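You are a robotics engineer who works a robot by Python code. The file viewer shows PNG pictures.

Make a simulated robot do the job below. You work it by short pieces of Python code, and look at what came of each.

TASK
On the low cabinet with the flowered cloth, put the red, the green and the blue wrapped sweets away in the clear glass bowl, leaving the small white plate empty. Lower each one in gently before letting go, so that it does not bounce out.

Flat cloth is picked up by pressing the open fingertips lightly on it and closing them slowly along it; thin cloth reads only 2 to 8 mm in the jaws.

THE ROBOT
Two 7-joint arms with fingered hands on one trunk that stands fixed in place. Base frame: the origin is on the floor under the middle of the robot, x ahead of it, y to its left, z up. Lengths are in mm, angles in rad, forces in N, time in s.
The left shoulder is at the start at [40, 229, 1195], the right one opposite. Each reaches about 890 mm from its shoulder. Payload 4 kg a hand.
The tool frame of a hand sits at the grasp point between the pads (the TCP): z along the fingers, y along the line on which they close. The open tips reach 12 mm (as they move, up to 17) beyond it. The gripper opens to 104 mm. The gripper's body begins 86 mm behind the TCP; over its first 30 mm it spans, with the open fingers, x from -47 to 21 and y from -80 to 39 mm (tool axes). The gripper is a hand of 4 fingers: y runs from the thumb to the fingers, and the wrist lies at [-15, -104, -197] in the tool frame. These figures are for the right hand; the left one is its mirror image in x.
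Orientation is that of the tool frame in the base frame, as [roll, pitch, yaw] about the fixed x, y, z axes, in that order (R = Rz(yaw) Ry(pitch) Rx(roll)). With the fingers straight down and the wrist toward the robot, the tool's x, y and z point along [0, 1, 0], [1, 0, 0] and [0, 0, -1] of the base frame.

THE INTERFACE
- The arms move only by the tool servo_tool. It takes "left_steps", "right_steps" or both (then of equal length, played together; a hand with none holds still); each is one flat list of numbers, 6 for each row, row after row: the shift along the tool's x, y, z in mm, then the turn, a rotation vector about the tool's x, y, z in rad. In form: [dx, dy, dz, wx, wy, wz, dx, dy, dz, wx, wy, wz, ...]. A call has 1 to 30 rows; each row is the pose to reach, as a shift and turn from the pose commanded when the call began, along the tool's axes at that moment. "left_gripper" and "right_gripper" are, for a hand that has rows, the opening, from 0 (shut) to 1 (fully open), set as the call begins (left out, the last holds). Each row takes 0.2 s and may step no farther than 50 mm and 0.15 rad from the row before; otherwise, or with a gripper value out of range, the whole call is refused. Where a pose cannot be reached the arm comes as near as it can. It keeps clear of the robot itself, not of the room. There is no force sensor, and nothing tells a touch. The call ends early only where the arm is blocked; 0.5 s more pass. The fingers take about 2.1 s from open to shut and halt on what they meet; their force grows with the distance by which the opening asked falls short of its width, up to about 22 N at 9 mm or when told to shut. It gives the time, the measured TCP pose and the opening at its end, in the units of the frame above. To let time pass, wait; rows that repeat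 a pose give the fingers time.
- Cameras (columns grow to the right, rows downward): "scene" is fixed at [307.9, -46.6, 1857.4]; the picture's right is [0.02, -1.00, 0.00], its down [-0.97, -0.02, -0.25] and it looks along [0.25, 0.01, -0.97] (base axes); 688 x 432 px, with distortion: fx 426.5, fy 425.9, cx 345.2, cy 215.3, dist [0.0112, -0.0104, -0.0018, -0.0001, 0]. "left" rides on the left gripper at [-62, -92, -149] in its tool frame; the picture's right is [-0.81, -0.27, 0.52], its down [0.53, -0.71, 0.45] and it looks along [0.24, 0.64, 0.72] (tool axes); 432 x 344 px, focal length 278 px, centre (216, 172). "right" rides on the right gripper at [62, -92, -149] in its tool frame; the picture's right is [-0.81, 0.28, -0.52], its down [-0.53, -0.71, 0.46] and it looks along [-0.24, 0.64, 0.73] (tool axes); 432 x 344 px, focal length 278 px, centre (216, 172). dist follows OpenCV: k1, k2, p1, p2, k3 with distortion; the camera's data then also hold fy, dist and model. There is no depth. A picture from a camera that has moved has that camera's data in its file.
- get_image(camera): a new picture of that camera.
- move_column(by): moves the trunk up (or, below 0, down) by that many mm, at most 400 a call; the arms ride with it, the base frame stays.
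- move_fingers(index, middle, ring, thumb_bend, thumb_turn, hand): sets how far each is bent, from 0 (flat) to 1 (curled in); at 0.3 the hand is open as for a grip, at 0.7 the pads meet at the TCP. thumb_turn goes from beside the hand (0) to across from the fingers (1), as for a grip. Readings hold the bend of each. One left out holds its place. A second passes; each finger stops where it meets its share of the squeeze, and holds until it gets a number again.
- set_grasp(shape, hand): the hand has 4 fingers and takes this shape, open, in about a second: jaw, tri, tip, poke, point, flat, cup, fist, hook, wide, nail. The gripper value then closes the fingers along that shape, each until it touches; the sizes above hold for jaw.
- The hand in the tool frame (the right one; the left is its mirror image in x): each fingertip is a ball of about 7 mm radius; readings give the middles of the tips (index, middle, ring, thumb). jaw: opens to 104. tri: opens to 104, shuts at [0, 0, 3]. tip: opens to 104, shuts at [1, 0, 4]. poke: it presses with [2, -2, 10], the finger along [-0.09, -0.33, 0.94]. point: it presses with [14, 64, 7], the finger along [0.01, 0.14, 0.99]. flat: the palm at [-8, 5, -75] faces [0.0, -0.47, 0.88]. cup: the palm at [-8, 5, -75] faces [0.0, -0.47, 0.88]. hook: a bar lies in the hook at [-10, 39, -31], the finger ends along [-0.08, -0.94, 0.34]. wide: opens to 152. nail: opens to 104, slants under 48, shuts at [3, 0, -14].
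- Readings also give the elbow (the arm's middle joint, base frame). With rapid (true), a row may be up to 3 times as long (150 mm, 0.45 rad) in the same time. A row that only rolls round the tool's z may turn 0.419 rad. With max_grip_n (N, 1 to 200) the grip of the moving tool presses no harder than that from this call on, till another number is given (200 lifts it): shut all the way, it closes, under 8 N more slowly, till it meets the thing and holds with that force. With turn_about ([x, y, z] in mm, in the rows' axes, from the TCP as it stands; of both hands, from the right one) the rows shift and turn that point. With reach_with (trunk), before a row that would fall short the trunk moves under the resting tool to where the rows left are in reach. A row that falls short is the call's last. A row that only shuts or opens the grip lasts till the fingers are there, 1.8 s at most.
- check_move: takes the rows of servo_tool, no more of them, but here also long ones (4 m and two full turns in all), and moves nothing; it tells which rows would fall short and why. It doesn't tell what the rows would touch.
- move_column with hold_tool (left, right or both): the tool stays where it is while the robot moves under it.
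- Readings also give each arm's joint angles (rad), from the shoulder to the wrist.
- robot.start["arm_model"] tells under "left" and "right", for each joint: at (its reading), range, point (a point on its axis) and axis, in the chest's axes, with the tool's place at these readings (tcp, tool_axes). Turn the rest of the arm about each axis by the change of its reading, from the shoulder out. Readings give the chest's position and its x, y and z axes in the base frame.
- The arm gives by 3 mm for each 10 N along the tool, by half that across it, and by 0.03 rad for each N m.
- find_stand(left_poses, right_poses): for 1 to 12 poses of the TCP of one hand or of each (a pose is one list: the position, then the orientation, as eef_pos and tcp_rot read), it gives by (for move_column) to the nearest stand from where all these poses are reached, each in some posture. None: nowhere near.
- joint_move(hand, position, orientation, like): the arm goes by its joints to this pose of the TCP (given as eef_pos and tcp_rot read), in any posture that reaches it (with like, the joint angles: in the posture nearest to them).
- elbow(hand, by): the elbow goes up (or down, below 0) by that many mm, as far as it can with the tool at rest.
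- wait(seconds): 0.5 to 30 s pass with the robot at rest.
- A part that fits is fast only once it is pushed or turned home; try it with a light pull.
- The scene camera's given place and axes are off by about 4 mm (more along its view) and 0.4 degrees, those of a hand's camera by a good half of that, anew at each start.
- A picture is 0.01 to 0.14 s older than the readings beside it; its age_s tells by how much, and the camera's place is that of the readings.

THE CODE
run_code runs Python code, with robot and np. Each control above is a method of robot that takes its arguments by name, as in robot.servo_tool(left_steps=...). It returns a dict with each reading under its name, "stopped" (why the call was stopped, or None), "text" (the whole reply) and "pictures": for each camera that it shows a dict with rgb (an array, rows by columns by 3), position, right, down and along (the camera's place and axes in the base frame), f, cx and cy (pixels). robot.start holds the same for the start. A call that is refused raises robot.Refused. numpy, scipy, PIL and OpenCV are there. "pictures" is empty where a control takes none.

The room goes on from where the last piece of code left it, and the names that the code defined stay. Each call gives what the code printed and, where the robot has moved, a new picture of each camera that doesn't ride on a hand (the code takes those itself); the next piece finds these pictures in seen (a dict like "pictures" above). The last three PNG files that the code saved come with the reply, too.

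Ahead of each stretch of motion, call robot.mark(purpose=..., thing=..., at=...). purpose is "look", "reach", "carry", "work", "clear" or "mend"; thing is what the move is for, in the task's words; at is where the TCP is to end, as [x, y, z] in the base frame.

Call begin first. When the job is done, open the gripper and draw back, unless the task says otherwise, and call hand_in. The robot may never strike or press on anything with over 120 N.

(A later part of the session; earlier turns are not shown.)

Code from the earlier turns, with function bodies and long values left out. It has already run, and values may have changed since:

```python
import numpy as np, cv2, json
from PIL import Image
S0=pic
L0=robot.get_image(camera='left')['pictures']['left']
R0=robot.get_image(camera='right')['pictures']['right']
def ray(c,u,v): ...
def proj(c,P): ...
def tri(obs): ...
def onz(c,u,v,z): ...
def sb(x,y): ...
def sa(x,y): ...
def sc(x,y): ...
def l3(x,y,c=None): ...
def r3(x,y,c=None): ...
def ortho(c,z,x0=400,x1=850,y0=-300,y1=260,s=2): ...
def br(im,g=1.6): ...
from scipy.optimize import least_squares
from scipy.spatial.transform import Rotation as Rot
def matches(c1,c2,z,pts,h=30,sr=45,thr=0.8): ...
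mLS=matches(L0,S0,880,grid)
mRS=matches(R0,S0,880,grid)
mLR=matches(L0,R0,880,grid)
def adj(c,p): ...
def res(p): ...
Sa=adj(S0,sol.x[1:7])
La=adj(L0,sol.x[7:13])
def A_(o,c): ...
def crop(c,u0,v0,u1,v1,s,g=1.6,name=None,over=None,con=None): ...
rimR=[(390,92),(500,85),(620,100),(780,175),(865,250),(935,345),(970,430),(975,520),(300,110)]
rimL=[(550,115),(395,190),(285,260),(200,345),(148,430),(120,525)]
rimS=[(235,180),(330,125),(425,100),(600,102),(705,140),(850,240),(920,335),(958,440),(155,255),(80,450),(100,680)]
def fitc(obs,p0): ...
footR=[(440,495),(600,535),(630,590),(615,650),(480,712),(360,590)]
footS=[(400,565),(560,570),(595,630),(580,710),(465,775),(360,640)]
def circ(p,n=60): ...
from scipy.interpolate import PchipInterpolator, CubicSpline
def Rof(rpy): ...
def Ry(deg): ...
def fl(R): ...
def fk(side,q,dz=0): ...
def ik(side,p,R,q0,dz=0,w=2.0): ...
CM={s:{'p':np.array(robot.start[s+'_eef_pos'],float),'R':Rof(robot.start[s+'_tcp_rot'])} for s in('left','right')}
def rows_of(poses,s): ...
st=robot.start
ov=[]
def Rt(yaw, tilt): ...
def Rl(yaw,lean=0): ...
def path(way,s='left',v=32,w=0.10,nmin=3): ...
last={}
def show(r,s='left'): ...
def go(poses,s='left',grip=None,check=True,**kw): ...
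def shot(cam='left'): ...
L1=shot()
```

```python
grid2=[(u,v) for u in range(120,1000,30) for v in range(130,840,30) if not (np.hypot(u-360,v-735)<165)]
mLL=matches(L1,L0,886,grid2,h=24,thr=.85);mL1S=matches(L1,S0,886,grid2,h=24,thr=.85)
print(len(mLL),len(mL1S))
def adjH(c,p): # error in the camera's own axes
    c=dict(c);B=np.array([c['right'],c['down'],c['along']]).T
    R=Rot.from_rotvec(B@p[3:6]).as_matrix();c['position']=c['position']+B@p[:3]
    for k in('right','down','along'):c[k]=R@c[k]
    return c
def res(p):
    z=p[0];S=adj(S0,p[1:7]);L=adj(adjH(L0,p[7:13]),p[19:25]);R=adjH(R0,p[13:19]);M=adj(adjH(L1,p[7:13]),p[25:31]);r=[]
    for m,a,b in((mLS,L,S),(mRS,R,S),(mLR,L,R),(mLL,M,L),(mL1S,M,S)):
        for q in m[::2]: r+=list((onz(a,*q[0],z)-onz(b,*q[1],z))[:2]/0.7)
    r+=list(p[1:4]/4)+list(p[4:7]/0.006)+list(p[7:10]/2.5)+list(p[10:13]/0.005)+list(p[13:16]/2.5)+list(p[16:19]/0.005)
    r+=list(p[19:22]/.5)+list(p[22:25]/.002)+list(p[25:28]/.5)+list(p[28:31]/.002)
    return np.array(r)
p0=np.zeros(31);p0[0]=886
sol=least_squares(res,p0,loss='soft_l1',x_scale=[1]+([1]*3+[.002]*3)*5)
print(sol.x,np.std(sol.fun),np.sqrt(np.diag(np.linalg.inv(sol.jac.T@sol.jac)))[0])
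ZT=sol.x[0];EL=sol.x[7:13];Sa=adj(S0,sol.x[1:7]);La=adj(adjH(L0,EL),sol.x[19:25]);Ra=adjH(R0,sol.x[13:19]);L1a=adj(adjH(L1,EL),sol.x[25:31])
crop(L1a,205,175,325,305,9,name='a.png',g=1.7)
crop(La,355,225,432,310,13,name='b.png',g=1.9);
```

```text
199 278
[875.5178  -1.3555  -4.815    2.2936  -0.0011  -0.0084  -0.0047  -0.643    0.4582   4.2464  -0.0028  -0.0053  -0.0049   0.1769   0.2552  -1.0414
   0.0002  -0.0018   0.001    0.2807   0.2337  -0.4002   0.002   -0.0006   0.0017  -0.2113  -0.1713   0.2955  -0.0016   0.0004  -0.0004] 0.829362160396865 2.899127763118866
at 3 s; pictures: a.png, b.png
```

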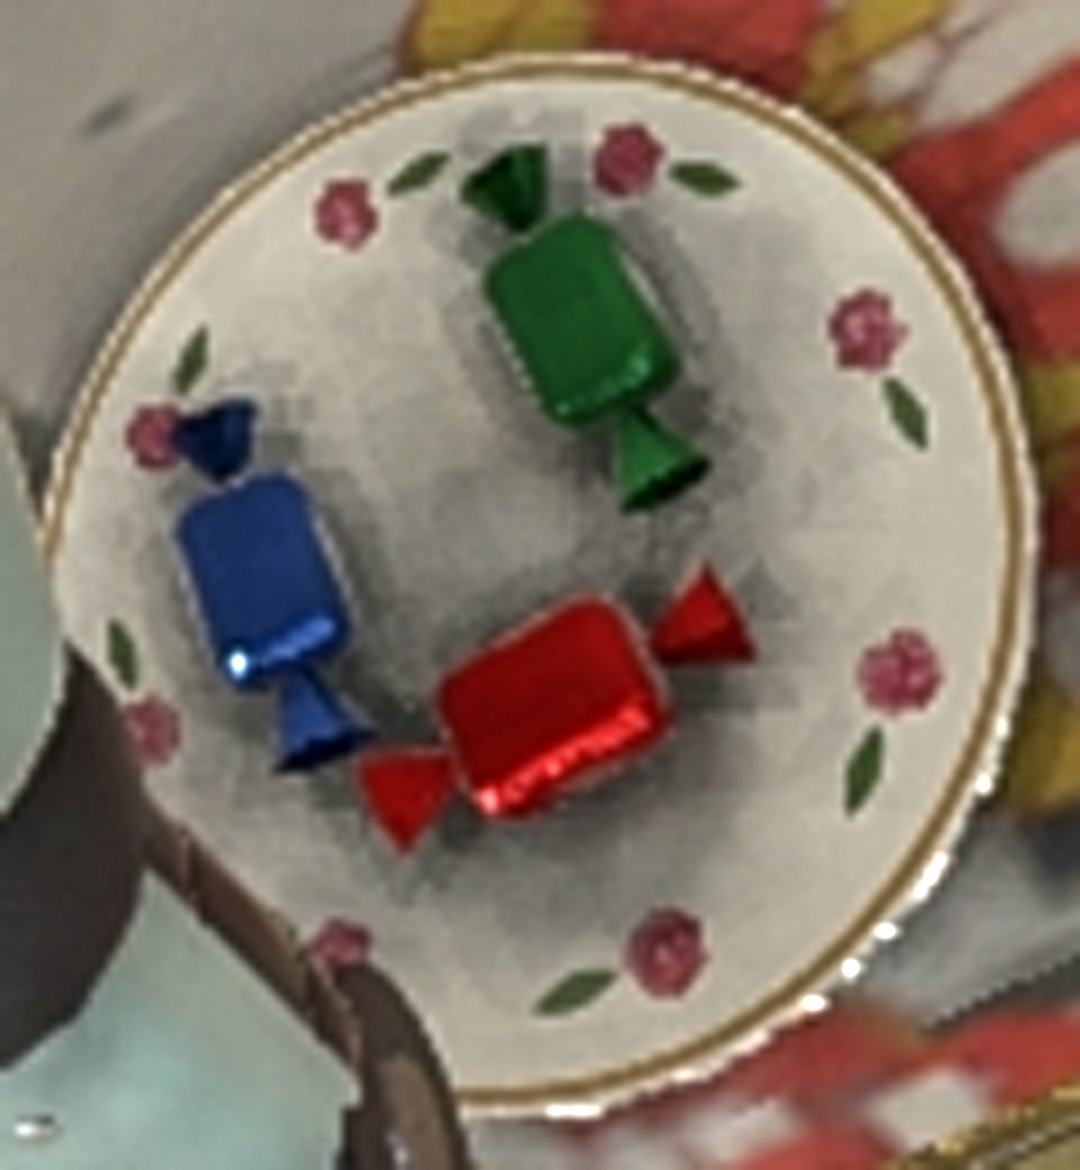

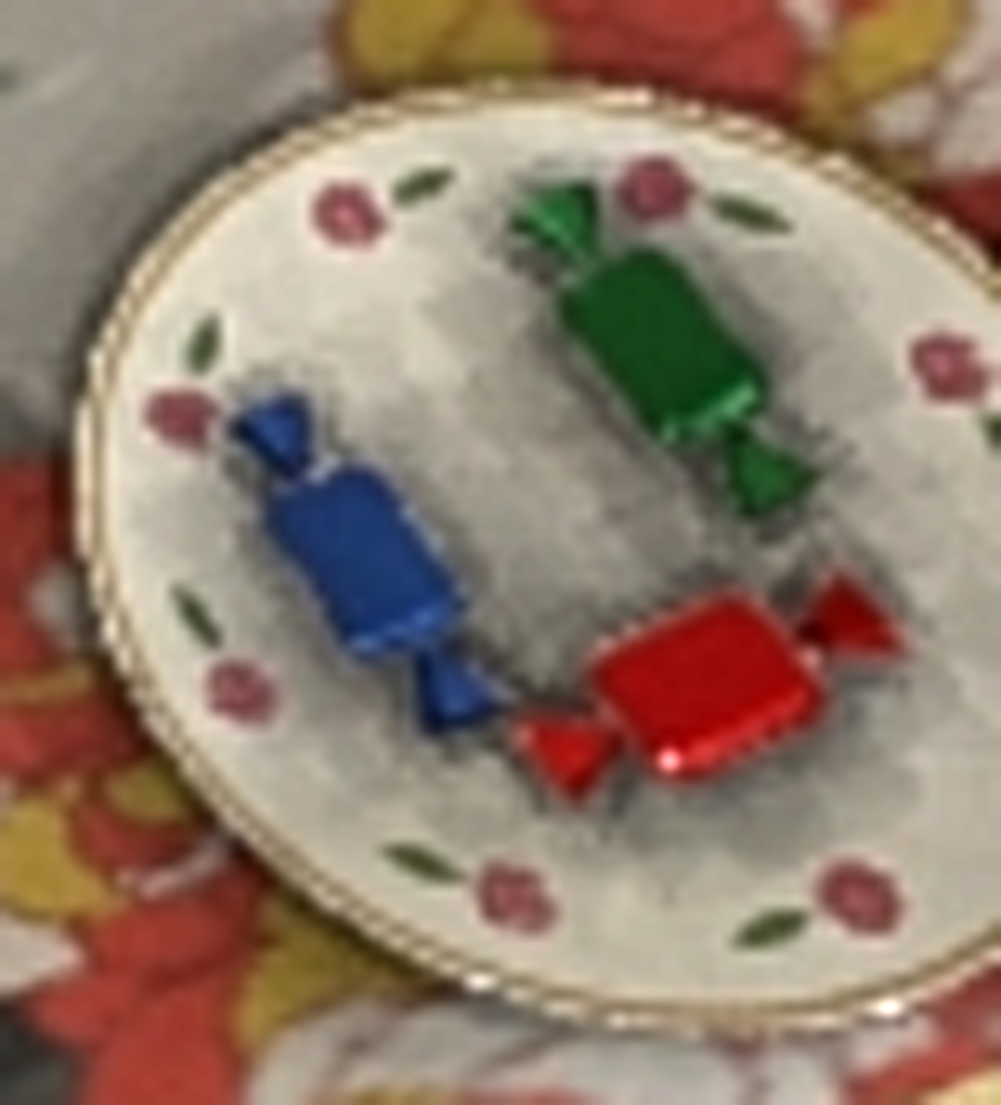

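```python
def a9(x,y): return (L1a,205+x/9-.5,175+y/9-.5)
def b13(x,y): return (La,355+x/13-.5,225+y/13-.5)
def S_(x,y): return A_(sb(x,y),Sa)
T={'blue':((265,582),(365,560),(386,468)),'green':((583,320),(662,345),(686,422)),'red':((553,707),(706,688),(540,652)),
'd1':((346,213),(348,214),(563,222)),'d2':((628,159),(655,188),(772,311)),'d3':((866,329),(950,367),(852,522)),'d5':((667,951),(860,897),(536,823)),'d7':((151,730),(241,690),(246,514))}
for k,(a,b,c) in T.items(): print(k,tri([a9(*a),b13(*b)]),tri([a9(*a),b13(*b),S_(*c)]))
T={'g neck near':((632,412),(732,432)),'g neck far':((524,226),(584,258)),'r neck R':((655,640),(805,635)),'r neck L':((448,768),(622,738)),'b neck near':((298,676),(425,652)),'b neck far':((228,478),(298,474)),
'r cornR1':((709,564),(838,570)),'r cornR2':((756,660),(908,655)),'r cornL1':((358,766),(515,728)),'r cornL2':((406,855),(578,802))}
for k,(a,b) in T.items(): print(k,tri([a9(*a),b13(*b)]))
gold=[a9(*p) for p in[(560,66),(350,120),(160,285),(55,530),(780,115),(960,310),(1018,540),(950,830),(780,1010),(560,1098)]]+[b13(*p) for p in[(520,98),(280,165),(100,380),(105,580),(230,810),(480,970),(750,1017),(830,178),(980,288)]]
pl=fitc(gold,[485,78,890,55])
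ft=np.array(last['left_eef_pos'])+np.array(last['left_fingertips'])@Rof(last['left_tcp_rot']).T
crop(L1a,165,130,290,344,5,name='a.png',over=[(ft,(255,0,0))]);print(proj(L1a,ft),proj(L1,ft))
Image.fromarray(br(ortho(L1a,886,420,550,10,150,8))).save('b.png')
```

```text
blue (array([492.3, 104.1, 889.4]), [0.2, 0.2]) (array([492.3, 104.1, 889.3]), [0.2, 0.2, 0.1])
green (array([500.2,  61.1, 889.4]), [0.1, 0.1]) (array([500. ,  61.1, 889.7]), [0.2, 0.1, 0.2])
red (array([465.8,  80.7, 888.3]), [0.1, 0.1]) (array([465.9,  80.7, 888.1]), [0.0, 0.2, 0.2])
d1 (array([530.1,  81.1, 885. ]), [0.2, 0.2]) (array([530.3,  81.1, 884.8]), [0.2, 0.1, 0.1])
d2 (array([517.5,  49.7, 884.2]), [0.0, 0.0]) (array([517.6,  49.8, 884.2]), [0.1, 0.1, 0.2])
d3 (array([486.1,  36.6, 884.9]), [0.1, 0.1]) (array([486.2,  36.7, 885. ]), [0.2, 0.2, 0.3])
d5 (array([441.6,  80.5, 885.3]), [0.0, 0.0]) (array([441.7,  80.5, 885.2]), [0.0, 0.1, 0.2])
d7 (array([486.3, 124.7, 883.5]), [0.1, 0.1]) (array([486.4, 124.8, 883.5]), [0.2, 0.2, 0.2])
g neck near (array([488.7,  60.8, 888.7]), [0.1, 0.1])
g neck far (array([512.3,  62.1, 891.4]), [0.3, 0.3])
r neck R (array([466.5,  68.4, 889.2]), [0.1, 0.1])
r neck L (array([464. ,  91.8, 891.7]), [0.0, 0.0])
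b neck near (array([480.8, 104.3, 889.4]), [0.1, 0.1])
b neck far (array([504.6, 104.4, 889.7]), [0.5, 0.5])
r cornR1 (array([471.5,  60.8, 887.1]), [0.1, 0.1])
r cornR2 (array([460.8,  60.7, 887.7]), [0.0, 0.0])
r cornL1 (array([469.3, 101.1, 890. ]), [0.2, 0.2])
r cornL2 (array([460. , 100. , 888.3]), [0.4, 0.4])
[485.7713  81.0003 886.5848  53.6608] [ 0.4  0.5  0.1 -0.2  0.6 -0.3 -0.   0.8  0.3  0.1  0.1 -0.5  0.3 -0.3  0.3 -0.4 -0.2 -0.6 -1. ]
[[206.3118 159.343 ]
 [189.6185 170.6366]
 [169.6752 178.3011]
 [252.6994 322.5601]] [[204.6376 160.7736]
 [188.2961 171.9472]
 [168.7117 179.5906]
 [250.4101 319.8918]]
at 3 s; pictures: a.png, b.png
```

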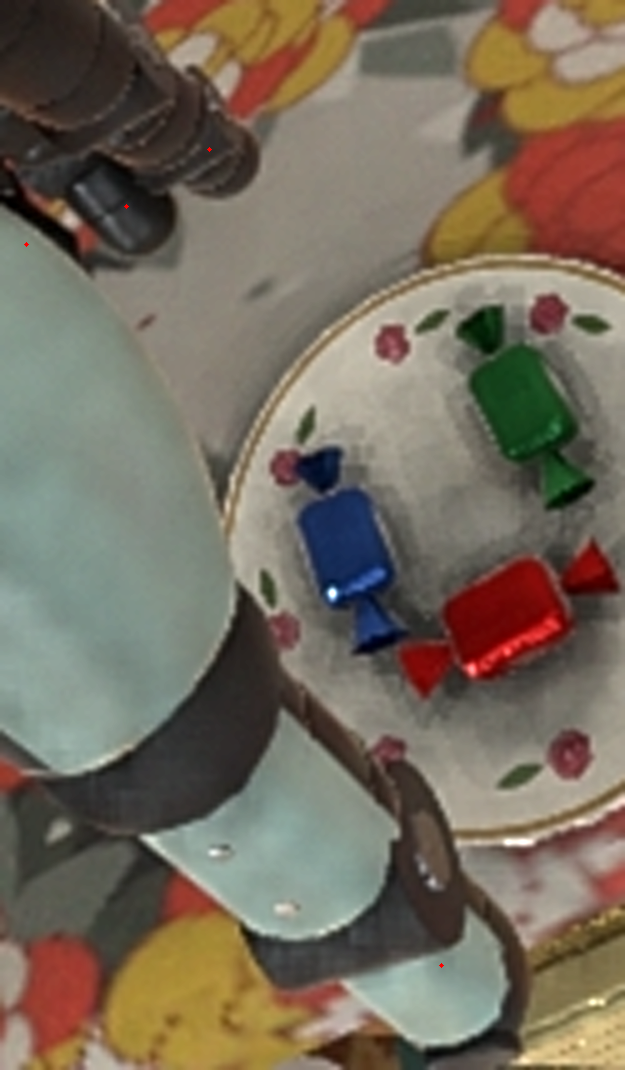

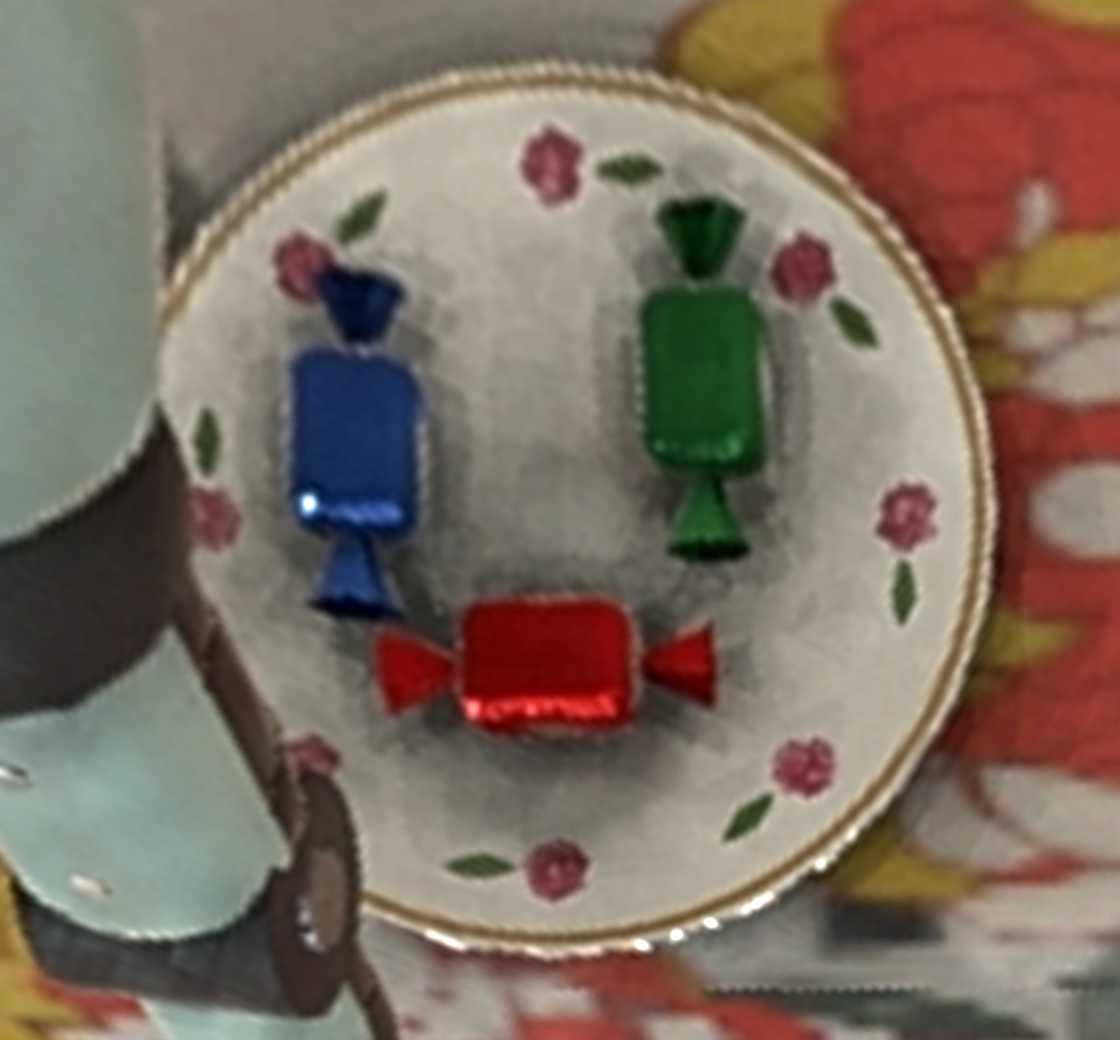

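```python
robot.mark(purpose='reach',thing='red wrapped sweet',at=[466,81,890])
r=robot.set_grasp(shape='nail',hand='left');show(r)
tips=np.array(r['left_fingertips']);print('lowest tip',tips[:,2].max())
assert tips[:,2].max()<12
ps=path([([465.8,80.7,918],Ry(0))],v=10)
print(len(ps))
r=go(ps,grip=27/104)
print(r['text'])
L2=adjH(shot(),EL)
ft=np.array(last['left_eef_pos'])+np.array(last['left_fingertips'])@Rof(last['left_tcp_rot']).T;print(ft)
crop(L2,130,130,330,330,5,name='a.png',over=[(ft,(0,255,255))]);
```

```text
t 4.3 stopped None pos [461.6, 78.7, 975.2] cmd [462.  77. 975.] roterr [ 0.001  0.001 -0.002] w 103.7 
 tips [[0.3, 57.7, 2.4], [9.1, -2.7, -43.0], [24.6, -7.4, -52.2], [-0.5, -59.1, 1.7]] 
 q [1.457, 0.635, -1.508, 2.285, 0.838, -1.663, 1.595] chest [16.4, -0.5, 1195.1]
lowest tip 2.4
8
t 6.5 stopped None pos [464.7, 83.1, 919.2] cmd [465.8  80.7 918. ] roterr [ 0.001  0.002 -0.002] w 26.2 
 tips [[-3.5, 17.5, -15.6], [9.2, -4.4, -48.7], [25.2, -6.7, -56.9], [-1.6, -19.1, -15.8]] 
 q [1.356, 0.653, -1.599, 2.251, 0.681, -1.581, 1.606] chest [17.2, -0.5, 1196.6]
time_s: 6.5
left_eef_pos: [464.7, 83.1, 919.2]
left_tcp_rot: [-3.14, -0.001, 1.569]
left_grip_width: 26.2
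left_shape: nail
left_bend: [0.72, 0.94, 0.96, 0.5, 1.0]
left_fingertips: [[-3.5, 17.5, -15.6], [9.2, -4.4, -48.7], [25.2, -6.7, -56.9], [-1.6, -19.1, -15.8]]
left_joint angles: [1.356, 0.653, -1.599, 2.251, 0.681, -1.581, 1.606]
left_elbow: [327.4, 415.8, 1131.3]
right_eef_pos: [582.2, -282.1, 1284.6]
right_tcp_rot: [-3.141, 0.003, 1.569]
right_grip_width: 104.0
right_shape: jaw
right_bend: [0.3, 0.3, 0.3, 0.3, 0.97]
right_fingertips: [[5.5, 58.1, 3.2], [-11.3, 59.7, 3.6], [-27.6, 58.7, 0.5], [0.1, -59.3, 2.2]]
right_joint angles: [1.761, 0.77, -0.922, 1.553, -1.925, 1.861, -2.52]
right_elbow: [296.0, -452.4, 1262.4]
left joints allow a turn about the tool's z of: [4.363, -1.571]
trunk travel left (down, up): [-400.0, 107.0]
chest position: [17.2, -0.5, 1196.6]
chest axes: [[0.9999, 0.0, -0.0137], [0.0, 1.0, 0.0], [0.0137, 0.0, 0.9999]]
[[482.2185  79.553  934.7686]
 [460.394   92.259  967.9161]
 [458.1358 108.2549 976.1358]
 [445.6223  81.5184 935.0288]]
at 7 s; pictures: scene, a.png
```

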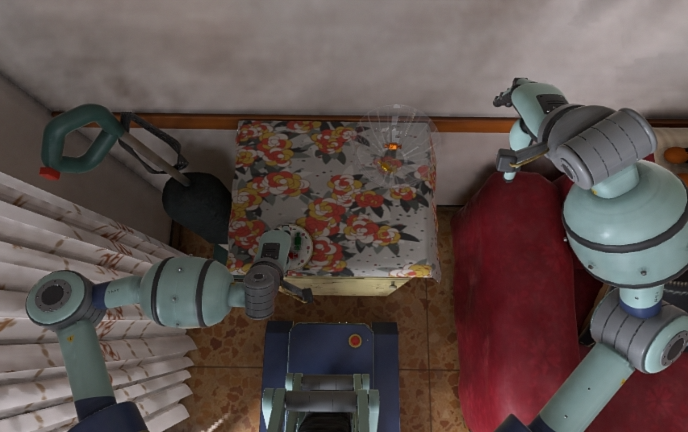

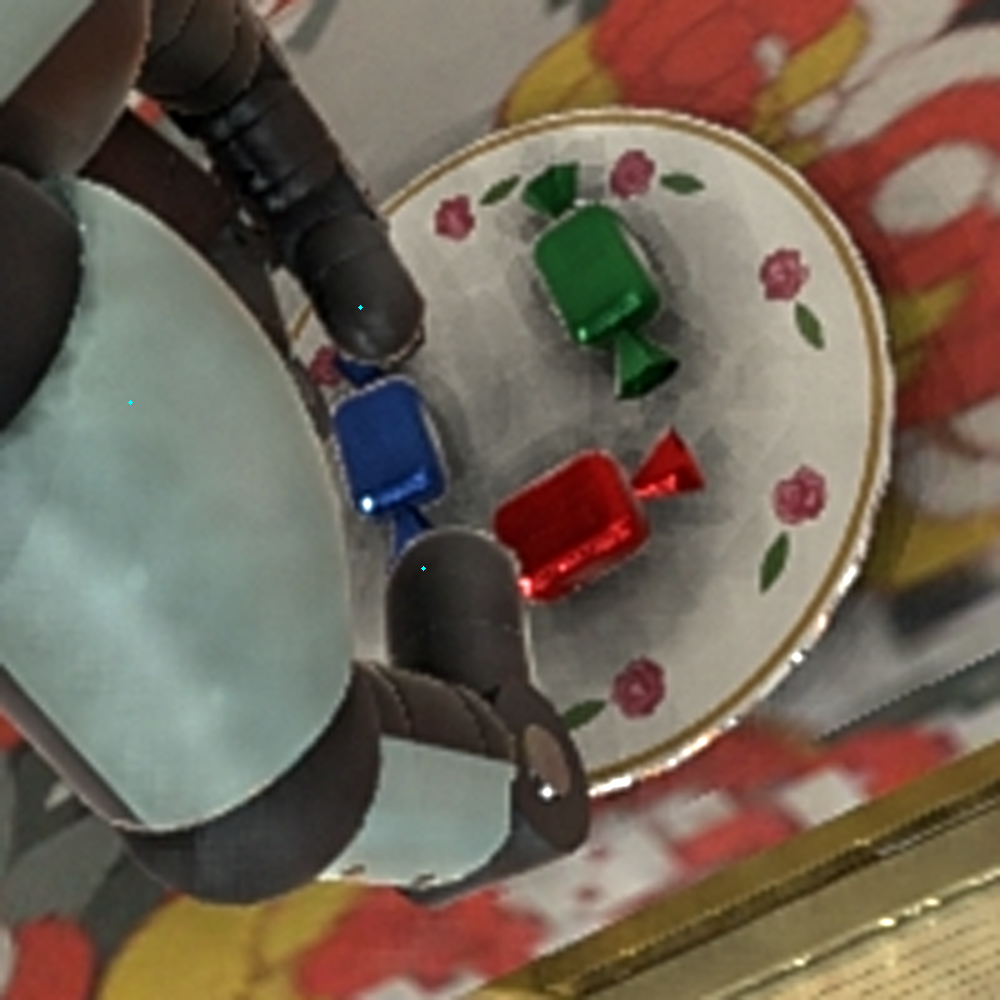

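```python
def c5(x,y): return (L2,130+x/5-.5,130+y/5-.5)
T={'blue':((265,582),(365,560),(388,444)),'green':((583,320),(662,345),(596,274)),'red':((553,707),(706,688),(570,527)),
'd1':((346,213),(348,214),(454,218)),'d2':((628,159),(655,188),(632,173)),'d3':((866,329),(950,367),(783,274)),'d5':((667,951),(860,897),(638,687))}
for k,(a,b,c) in T.items(): print(k,tri([a9(*a),c5(*c)]),tri([b13(*b),c5(*c)]),tri([a9(*a),b13(*b),c5(*c)]))
# rounded box fit to outlines
def supp(c,p,dirs):
    x,y,z,yaw,a,b,h,r=p
    R=Rot.from_euler('z',yaw).as_matrix()
    C=np.array([[i*(a/2-r),j*(b/2-r),k*(h/2-r)] for i in(-1,1) for j in(-1,1) for k in(-1,1)])@R.T+[x,y,z]
    sph=np.random.RandomState(0).randn(400,3);sph/=np.linalg.norm(sph,axis=1)[:,None]
    uv=proj(c,(C[:,None]+r*sph[None]).reshape(-1,3))
    return uv
def outline(c,p,u0,v0,u1,v1,s,name):
    im=crop(c,u0,v0,u1,v1,s,g=1.8)
    for pp in p:
        uv=(supp(c,pp,None)-[u0,v0]+.5)*s
        cv2.polylines(im,[cv2.convexHull(uv.astype(np.int32))],True,(255,255,0),1)
    Image.fromarray(im).save(name)
PP=[[465.8,80.7,888.5,np.pi/2,21,15,10,3],[500.2,61.1,889,0.02,21,15,10,3],[492.3,104.1,889,0,21,15,10,3]]
outline(L2,PP,190,155,280,260,10,'a.png');outline(L1a,PP,218,185,295,275,12,'b.png')
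```

```text
blue (array([491.9, 102.8, 890.6]), [1.0, 1.0]) (array([493.2, 103.4, 888.4]), [0.8, 0.8]) (array([492.8, 103.7, 888.9]), [0.8, 0.4, 1.2])
green (array([501.1,  60.8, 888. ]), [0.4, 0.4]) (array([500.6,  60.6, 888.4]), [0.5, 0.5]) (array([500.5,  60.8, 888.8]), [0.3, 0.4, 0.6])
red (array([468.8,  82. , 881.5]), [0.5, 0.5]) (array([466.3,  80.2, 886.1]), [0.4, 0.4]) (array([466.2,  80.4, 886.8]), [0.6, 0.3, 0.7])
d1 (array([532.3,  81.5, 881.8]), [0.6, 0.6]) (array([530.8,  80.6, 883.4]), [0.3, 0.3]) (array([530.6,  80.8, 884. ]), [0.6, 0.1, 0.6])
d2 (array([517.7,  49.2, 883.9]), [0.5, 0.5]) (array([518. ,  49.1, 883.2]), [0.4, 0.4]) (array([517.8,  49.4, 883.6]), [0.4, 0.2, 0.6])
d3 (array([487.4,  36.3, 882.4]), [0.5, 0.5]) (array([486.5,  36.1, 883.3]), [0.4, 0.4]) (array([486.4,  36.3, 883.9]), [0.4, 0.3, 0.6])
d5 (array([443.5,  81.6, 879.8]), [0.5, 0.5]) (array([442. ,  80.2, 883.6]), [0.4, 0.4]) (array([441.9,  80.3, 884.2]), [0.5, 0.3, 0.6])
at 7 s; pictures: a.png, b.png
```

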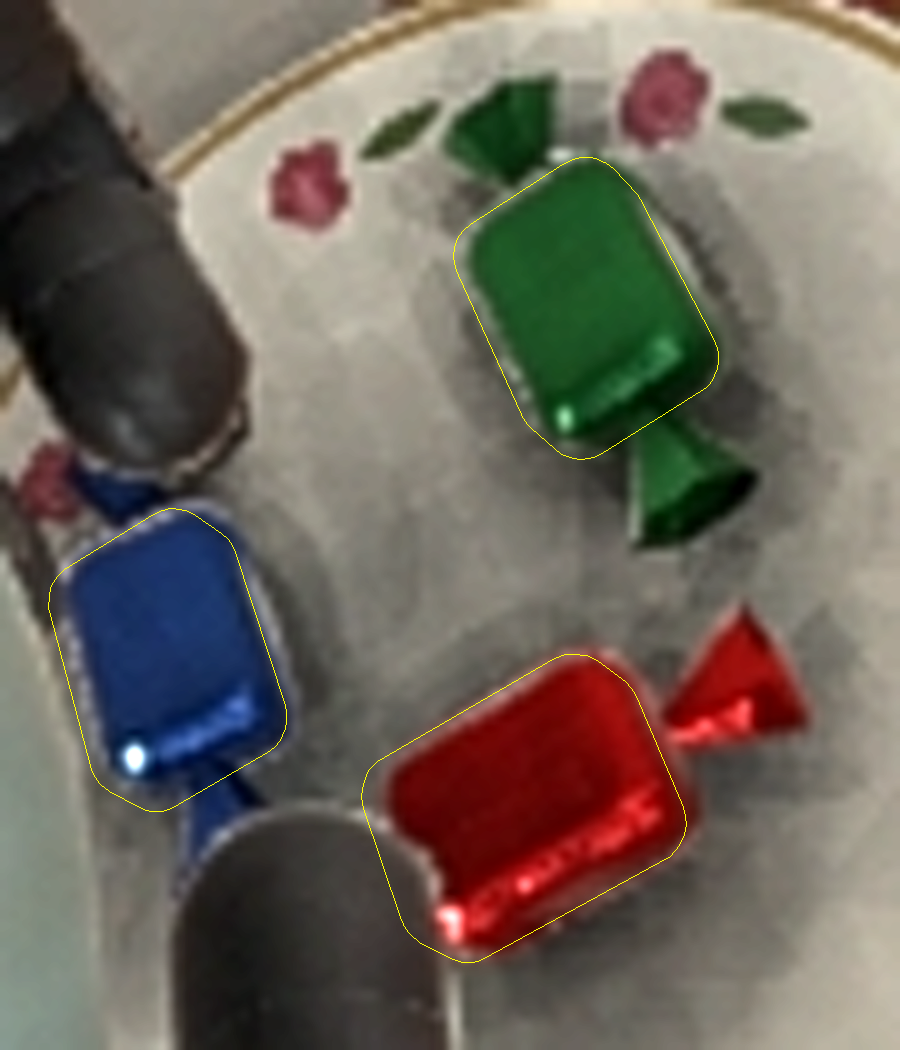

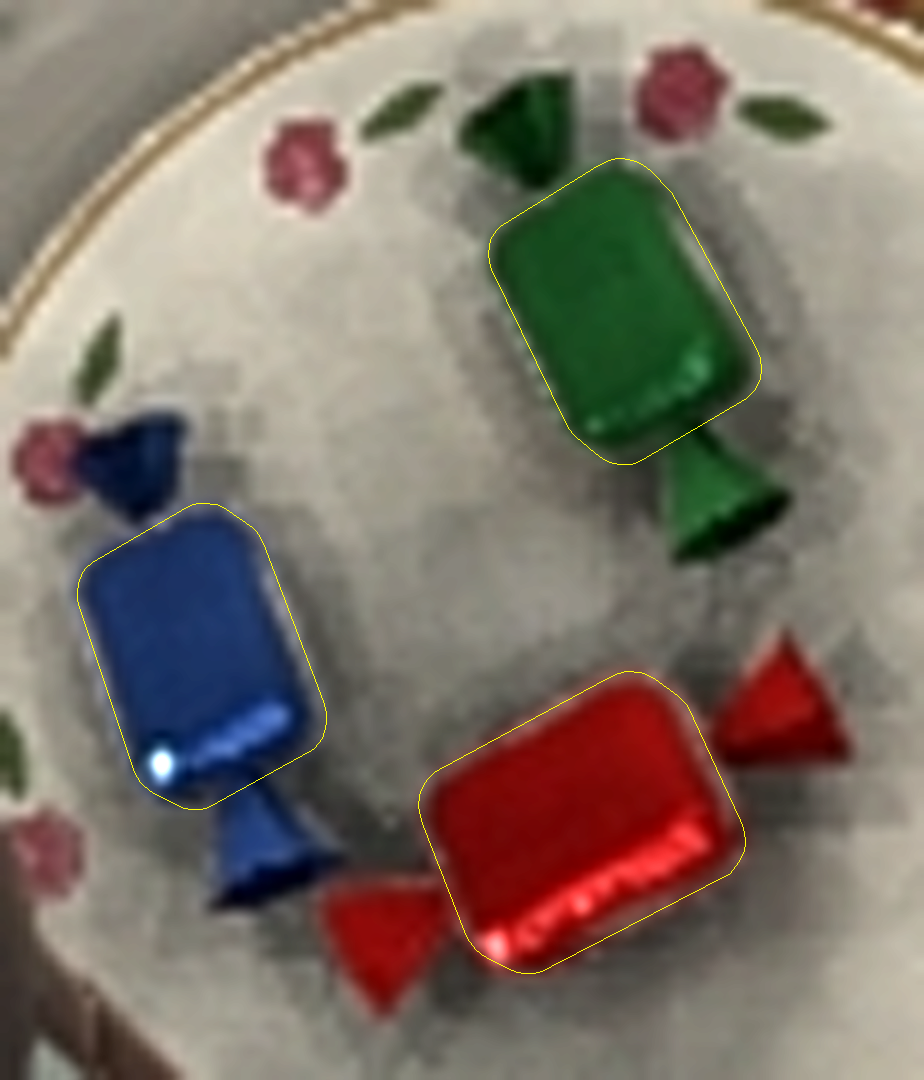

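```python
robot.mark(purpose='reach',thing='red wrapped sweet',at=[467,83,875])
r=go(path([([467.6,81.0,874],Ry(0))],v=8))
L3=adjH(shot(),EL)
def tipsW(): return np.array(last['left_eef_pos'])+np.array(last['left_fingertips'])@Rof(last['left_tcp_rot']).T
ft=tipsW();print(ft)
crop(L3,140,140,300,300,6,name='a.png',g=2,over=[(ft,(0,255,255))]);
```

```text
t 8.6 stopped None pos [466.5, 82.5, 879.9] cmd [467.6  81.  874. ] roterr [-0.001 -0.002 -0.002] w 27.7 
 tips [[-1.5, 21.0, -14.6], [8.8, -2.6, -46.1], [25.0, -7.3, -55.2], [-1.3, -21.2, -16.1]] 
 q [1.304, 0.646, -1.656, 2.206, 0.592, -1.524, 1.621] chest [14.4, -1.0, 1193.5]
[[487.474   80.977  894.5349]
 [463.8425  91.3509 925.987 ]
 [459.1571 107.5684 935.0633]
 [445.2721  81.2542 895.9675]]
at 9 s; pictures: scene, a.png
```

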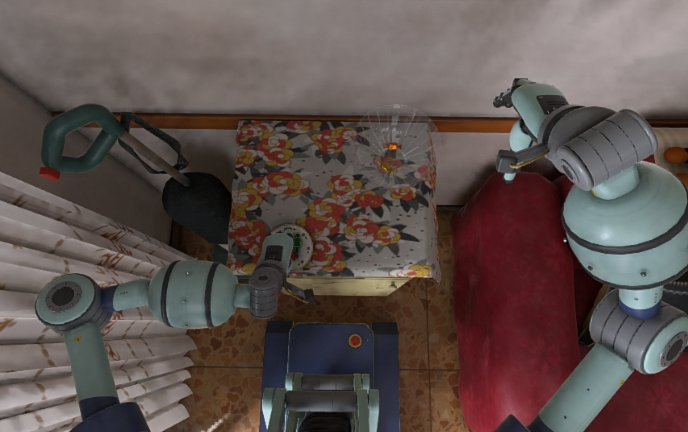

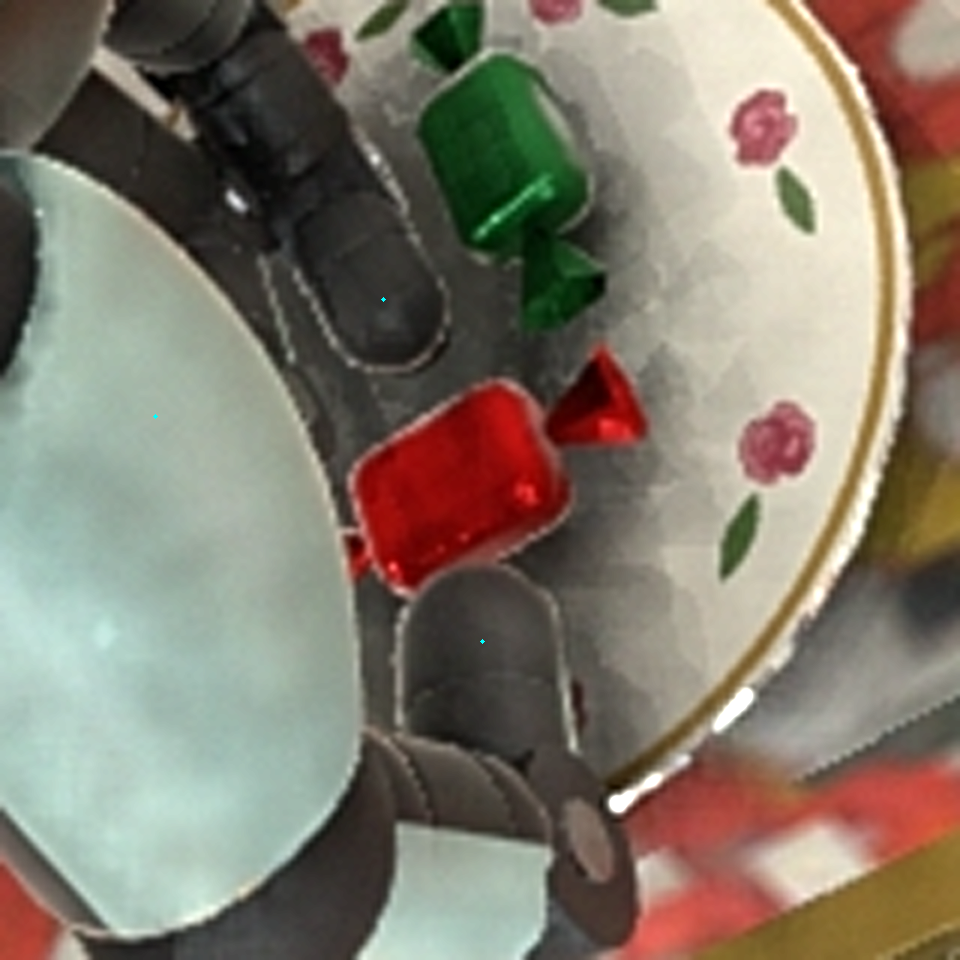

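```python
p=np.array([467.6,81.0,877.3])
robot.mark(purpose='reach',thing='red wrapped sweet',at=[467,83,879])
r=go([(p,Ry(0))]*5,grip=0,max_grip_n=5)
L4=adjH(shot(),EL)
ft=tipsW();print(ft)
crop(L4,140,140,300,300,6,name='a.png',g=2,over=[(ft,(0,255,255))]);
```

```text
t 10.0 stopped None pos [465.7, 83.0, 879.7] cmd [467.6  81.  877.3] roterr [ 0.001  0.002 -0.002] w 11.9 
 tips [[-3.6, 12.5, -13.9], [9.1, -2.2, -51.7], [24.3, -7.0, -58.4], [-2.7, -15.1, -14.4]] 
 q [1.302, 0.646, -1.656, 2.208, 0.592, -1.525, 1.621] chest [15.8, 0.3, 1193.5]
[[478.2156  79.3636 893.5765]
 [463.5986  92.0521 931.4125]
 [458.8366 107.2539 938.1353]
 [450.6181  80.3127 894.1213]]
at 10 s; pictures: scene, a.png
```

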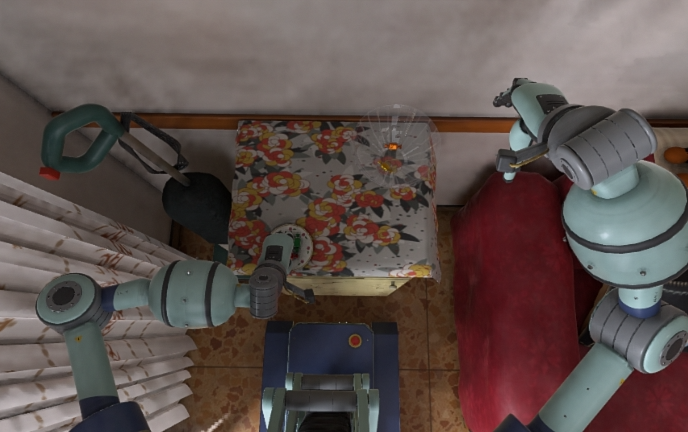

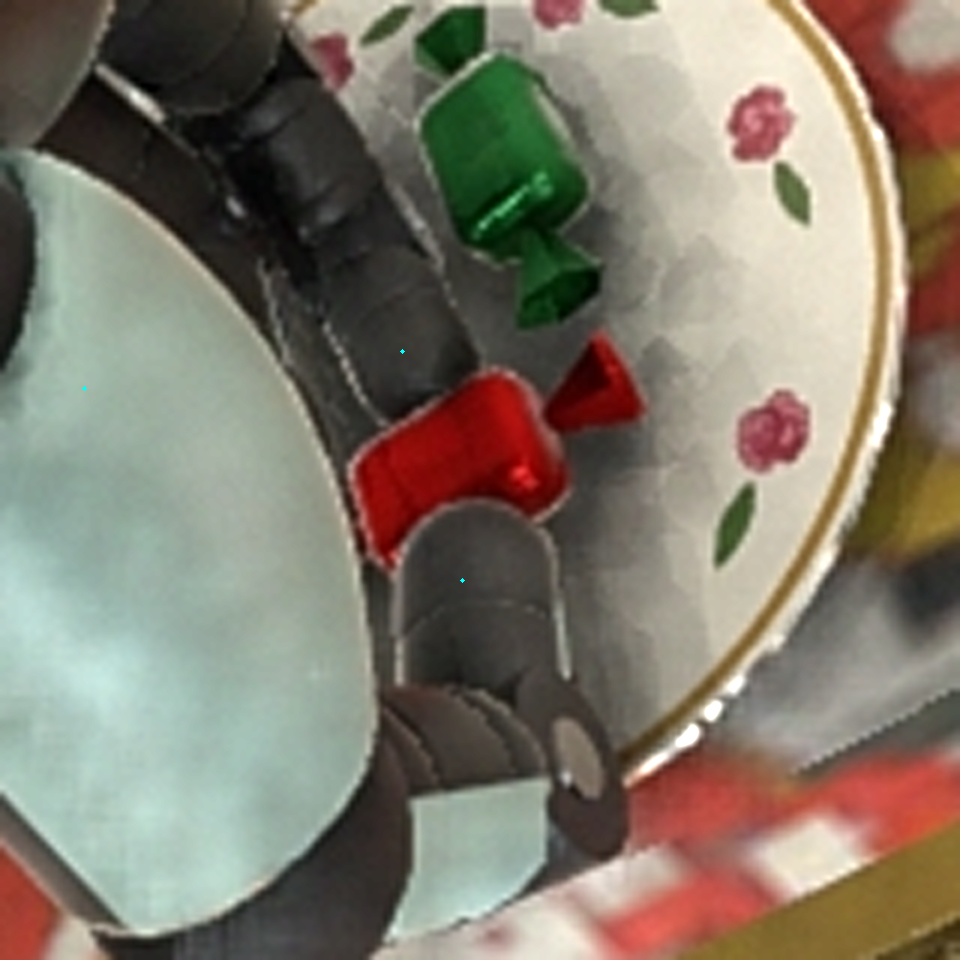

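```python
robot.mark(purpose='carry',thing='red wrapped sweet',at=[690,-185,900])
r=go([(p+[0,0,z],Ry(0)) for z in(6,14,22,30,38)])
L5=adjH(shot(),EL)
crop(L5,140,140,320,320,5,name='a.png',g=1.8)
obs=[(Ra,x/7-.5,120+y/7-.5) for x,y in rimR]+[(La,362+x/8-.5,10+y/8-.5) for x,y in rimL]+[(Sa,345+x/10-.5,95+y/10-.5) for x,y in rimS]
rim=fitc(obs,[690,-150,990,100])
foot=fitc([(Ra,x/7-.5,120+y/7-.5) for x,y in footR]+[(Sa,345+x/10-.5,95+y/10-.5) for x,y in footS],[690,-150,900,30])
print('orange',tri([A_(sc(482,515),Sa),r3(247,569,Ra)]))
print('yellow',tri([A_(sc(402,718),Sa),r3(165,618,Ra)]))
print('orange end',tri([A_(sc(405,510),Sa),(Ra,520/7-.5,120+452/7-.5),(La,362+490/8-.5,10+635/8-.5)]))
Image.fromarray(br(ortho(Ra,905,620,790,-250,-70,6))).save('b.png')
```

```text
t 11.5 stopped None pos [467.3, 82.3, 916.2] cmd [467.6  81.  915.3] roterr [ 0.001  0.002 -0.002] w 10.9 
 tips [[-3.4, 11.9, -12.5], [8.7, -3.1, -57.6], [24.7, -5.5, -63.8], [-2.8, -12.8, -14.9]] 
 q [1.354, 0.649, -1.597, 2.244, 0.681, -1.58, 1.6] chest [16.2, 0.2, 1193.5]
[ 702.705  -158.8897  981.3867  101.0598] [ 0.3  1.   2.   0.1 -1.2 -0.7  0.5 -0.1  0.8 -0.6 -1.3  0.2  0.  -0.2  0.7 -1.   0.1  0.1  0.7 -0.1  0.3  0.4  0.  -1.3 -3.9  0.1]
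[ 701.0977 -160.4405  895.5385   30.869 ] [ 1.4 -0.1  1.5  1.3  0.9  0.8 -0.6 -0.1 -1.4 -3.1 -0.4 -2. ]
orange (array([ 732.9, -160.5,  907.7]), [0.0, 0.0])
yellow (array([ 681.6, -140.9,  906. ]), [0.5, 0.5])
orange end (array([ 735.8, -142.6,  904.1]), [0.4, 0.4, 0.3])
at 11 s; pictures: scene, a.png, b.png
```

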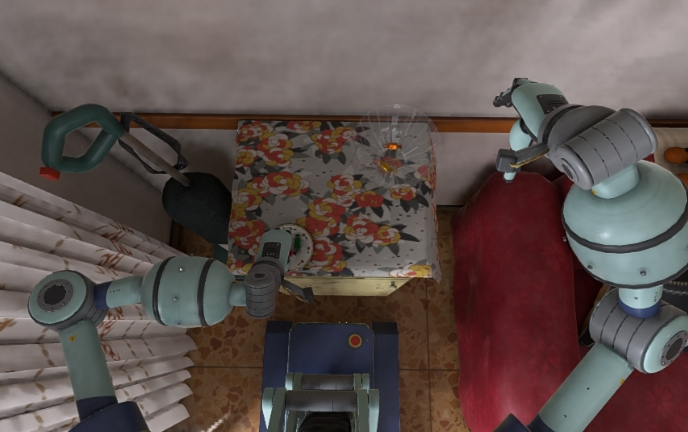

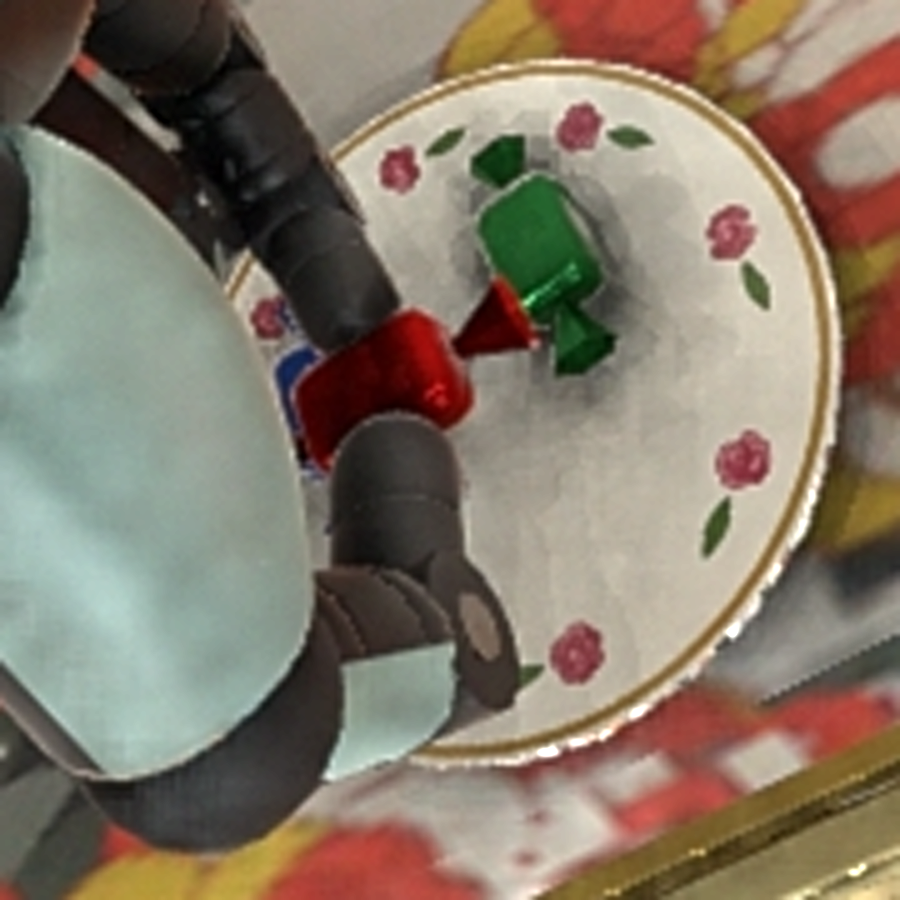

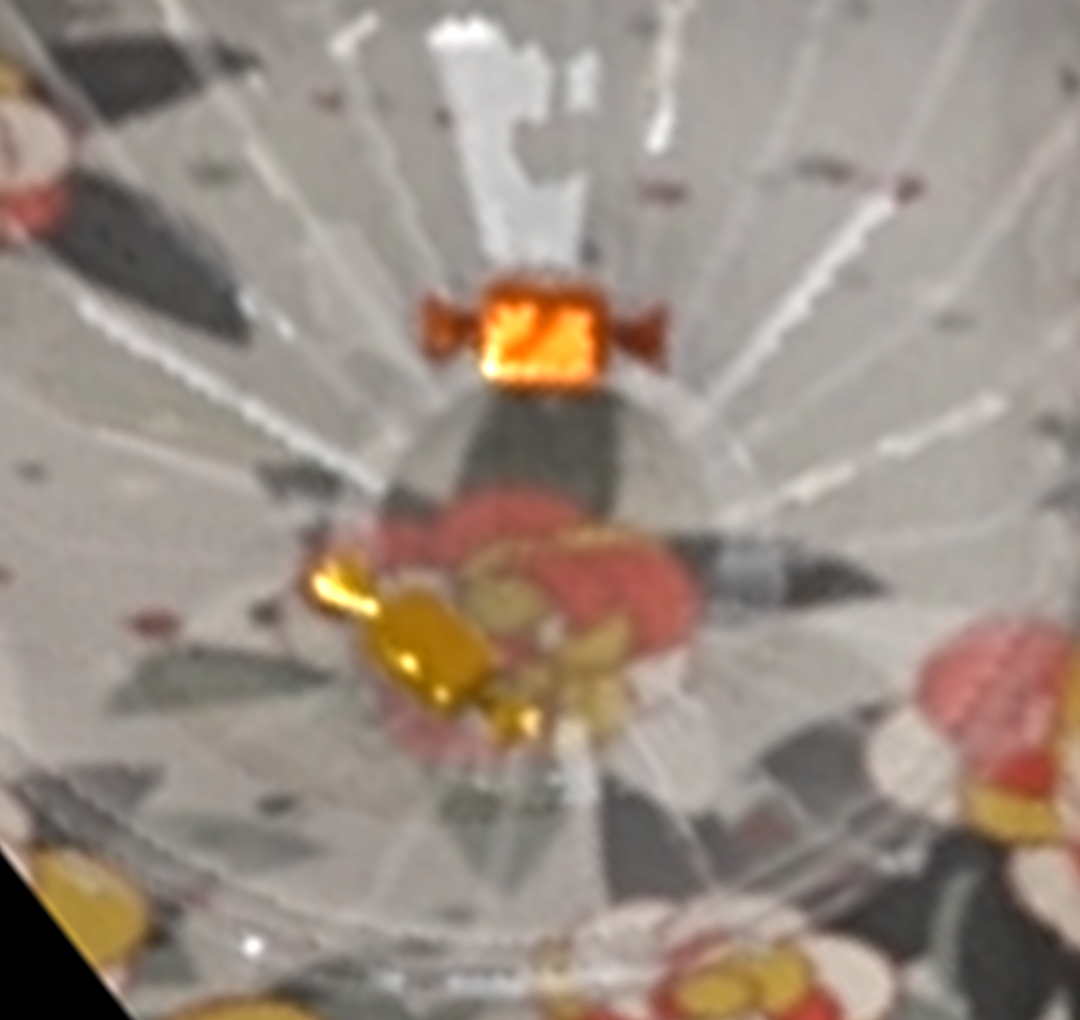

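```python
def toolray(c,u,v,xplane):
    o,d=ray(c,u,v);R=Rof(last['left_tcp_rot']);o=R.T@(o-np.array(last['left_eef_pos']));d=R.T@d
    return (o+d*(xplane-o[0])/d[0]).round(1)
for n,(x,y),xp in(('thumb rivet',(480,622),-11),('thumb tip',(396,478),-2.8),('thumb ip joint',(420,610),-2.8),('thumb mcp',(230,720),-2),('index tip',(355,305),-3.4),('index dip',(305,235),-3.4),('index pip',(215,100),-3),('sweet',(385,390),-2.7)):
    print(n,toolray(L5,140+x/5-.5,140+y/5-.5,xp))
for yaw in(-15,-25,-35,-45):
  for lean in(4,6,8,10):
    out=[]
    for B in([703,-187,897],[712,-185,897],[712,-145,897]):
        B=np.array(B)
        t=robot.check_move(left_steps=rows_of([([530,10,985],Rl(yaw/3,lean/3)),([615,-85,1012],Rl(yaw*.8,lean*.8)),(B+[-5,5,100],Rl(yaw,lean)),(B+[0,0,50],Rl(yaw,lean)),(B,Rl(yaw,lean))],'left'))['text']
        out.append('ok' if t.startswith('every') else t[28:110])
    print(yaw,lean,out)
```

```text
thumb rivet [-11.  -38.9 -21.4]
thumb tip [ -2.8 -14.9 -11.7]
thumb ip joint [ -2.8 -32.4 -16.1]
thumb mcp [ -2.  -50.4 -54.1]
index tip [-3.4 11.5 -9. ]
index dip [ -3.4  18.8 -17.5]
index pip [ -3.   34.5 -31. ]
sweet [-2.7 -0.4 -6.5]
-15 4 ['row 4, 5 (row 4: joint 2 at its end (1 is at the shoulder); short by 17.0 mm and 0', 'row 4, 5 (row 4: joint 2 at its end (1 is at the shoulder); short by 50.0 mm and 0', 'ok']
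-15 6 ['row 5 (row 5: joint 2 at its end (1 is at the shoulder); short by 20.0 mm and 0.0 ', 'row 4, 5 (row 4: joint 2 at its end (1 is at the shoulder); short by 17.0 mm and 0', 'ok']
-15 8 ['ok', 'row 5 (row 5: joint 2 at its end (1 is at the shoulder); short by 30.0 mm and 0.0 ', 'ok']
-15 10 ['ok', 'ok', 'ok']
-25 4 ['row 5 (row 5: joint 2 at its end (1 is at the shoulder); short by 40.0 mm and 0.0 ', 'row 4, 5 (row 4: joint 2 at its end (1 is at the shoulder); short by 26.0 mm and 0', 'ok']
-25 6 ['ok', 'row 5 (row 5: joint 2 at its end (1 is at the shoulder); short by 40.0 mm and 0.0 ', 'ok']
-25 8 ['ok', 'ok', 'ok']
-25 10 ['ok', 'ok', 'ok']
-35 4 ['row 5 (row 5: joint 2 at its end (1 is at the shoulder); short by 50.0 mm and 0.0 ', 'row 4, 5 (row 4: joint 2 at its end (1 is at the shoulder); short by 42.0 mm and 0', 'ok']
-35 6 ['row 5 (row 5: joint 2 at its end (1 is at the shoulder); short by 8.0 mm and 0.0 r', 'row 4, 5 (row 4: joint 2 at its end (1 is at the shoulder); short by 6.0 mm and 0.', 'ok']
-35 8 ['ok', 'row 5 (row 5: joint 2 at its end (1 is at the shoulder); short by 14.0 mm and 0.0 ', 'ok']
-35 10 ['ok', 'ok', 'ok']
-45 4 ['row 4, 5 (row 4: joint 2 at its end (1 is at the shoulder); short by 34.0 mm and 0', 'row 3, 4, 5 (row 3: joint 2 at its end (1 is at the shoulder); short by 8.0 mm and', 'row 5 (row 5: the arm is stretched; short by 12.0 mm and 0.0 rad; the last pose is']
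-45 6 ['row 5 (row 5: joint 2 at its end (1 is at the shoulder); short by 50.0 mm and 0.0 ', 'row 4, 5 (row 4: joint 2 at its end (1 is at the shoulder); short by 50.0 mm and 0', 'ok']
-45 8 ['row 5 (row 5: joint 2 at its end (1 is at the shoulder); short by 10.0 mm and 0.0 ', 'row 4, 5 (row 4: joint 2 at its end (1 is at the shoulder); short by 14.0 mm and 0', 'ok']
-45 10 ['ok', 'row 5 (row 5: joint 2 at its end (1 is at the shoulder); short by 29.0 mm and 0.0 ', 'ok']
at 11 s; pictures: scene
```

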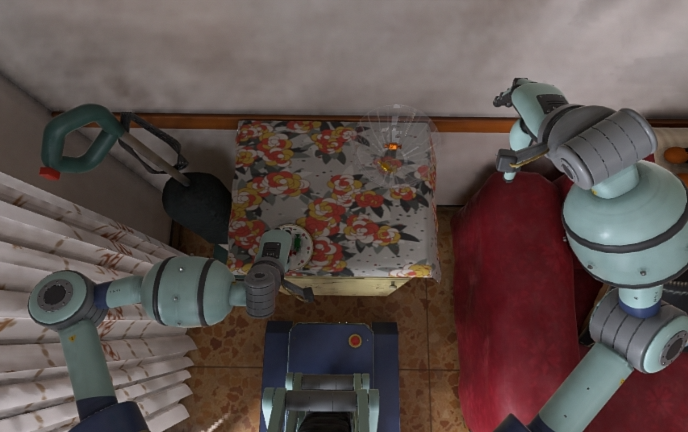

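```python
RB=Rl(-25,8)
robot.mark(purpose='carry',thing='red wrapped sweet',at=[706,-183,898])
ps=path([([510,35,980],Rl(-6,2)),([610,-75,1015],Rl(-19,6)),([690,-163,997],RB),([704,-181,945],RB)],v=26)
print(len(ps));print(np.array([a for a,_ in ps]).round())
r=go(ps)
L6=adjH(shot(),EL);R6=adjH(shot('right'),sol.x[13:19])
ov=[(circ(rim),(0,255,0)),(circ(foot,20),(0,255,255))]
Image.fromarray(crop(L6,0,0,432,344,3,g=1.4,over=ov)).save('a.png')
crop(R6,0,100,170,280,6,name='b.png',over=ov);
```

```text
19
[[ 470.   79.  920.]
 [ 477.   71.  935.]
 [ 489.   58.  956.]
 [ 501.   45.  972.]
 [ 514.   30.  983.]
 [ 529.   14.  991.]
 [ 545.   -3.  999.]
 [ 562.  -22. 1006.]
 [ 579.  -41. 1011.]
 [ 596.  -60. 1014.]
 [ 613.  -78. 1015.]
 [ 631.  -98. 1014.]
 [ 651. -119. 1011.]
 [ 669. -139. 1007.]
 [ 683. -155. 1001.]
 [ 693. -167.  993.]
 [ 700. -175.  971.]
 [ 703. -180.  952.]
 [ 704. -181.  945.]]
t 15.5 stopped None pos [702.9, -179.2, 945.5] cmd [ 704. -181.  945.] roterr [ 0.005  0.002 -0.   ] w 10.7 
 tips [[-3.4, 11.9, -12.5], [8.7, -3.1, -57.6], [25.1, -5.0, -65.8], [-1.8, -13.9, -15.1]] 
 q [1.415, -0.206, -1.478, 0.752, 0.894, -0.883, 0.693] chest [16.2, -0.4, 1199.1]
at 16 s; pictures: scene, a.png, b.png
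```

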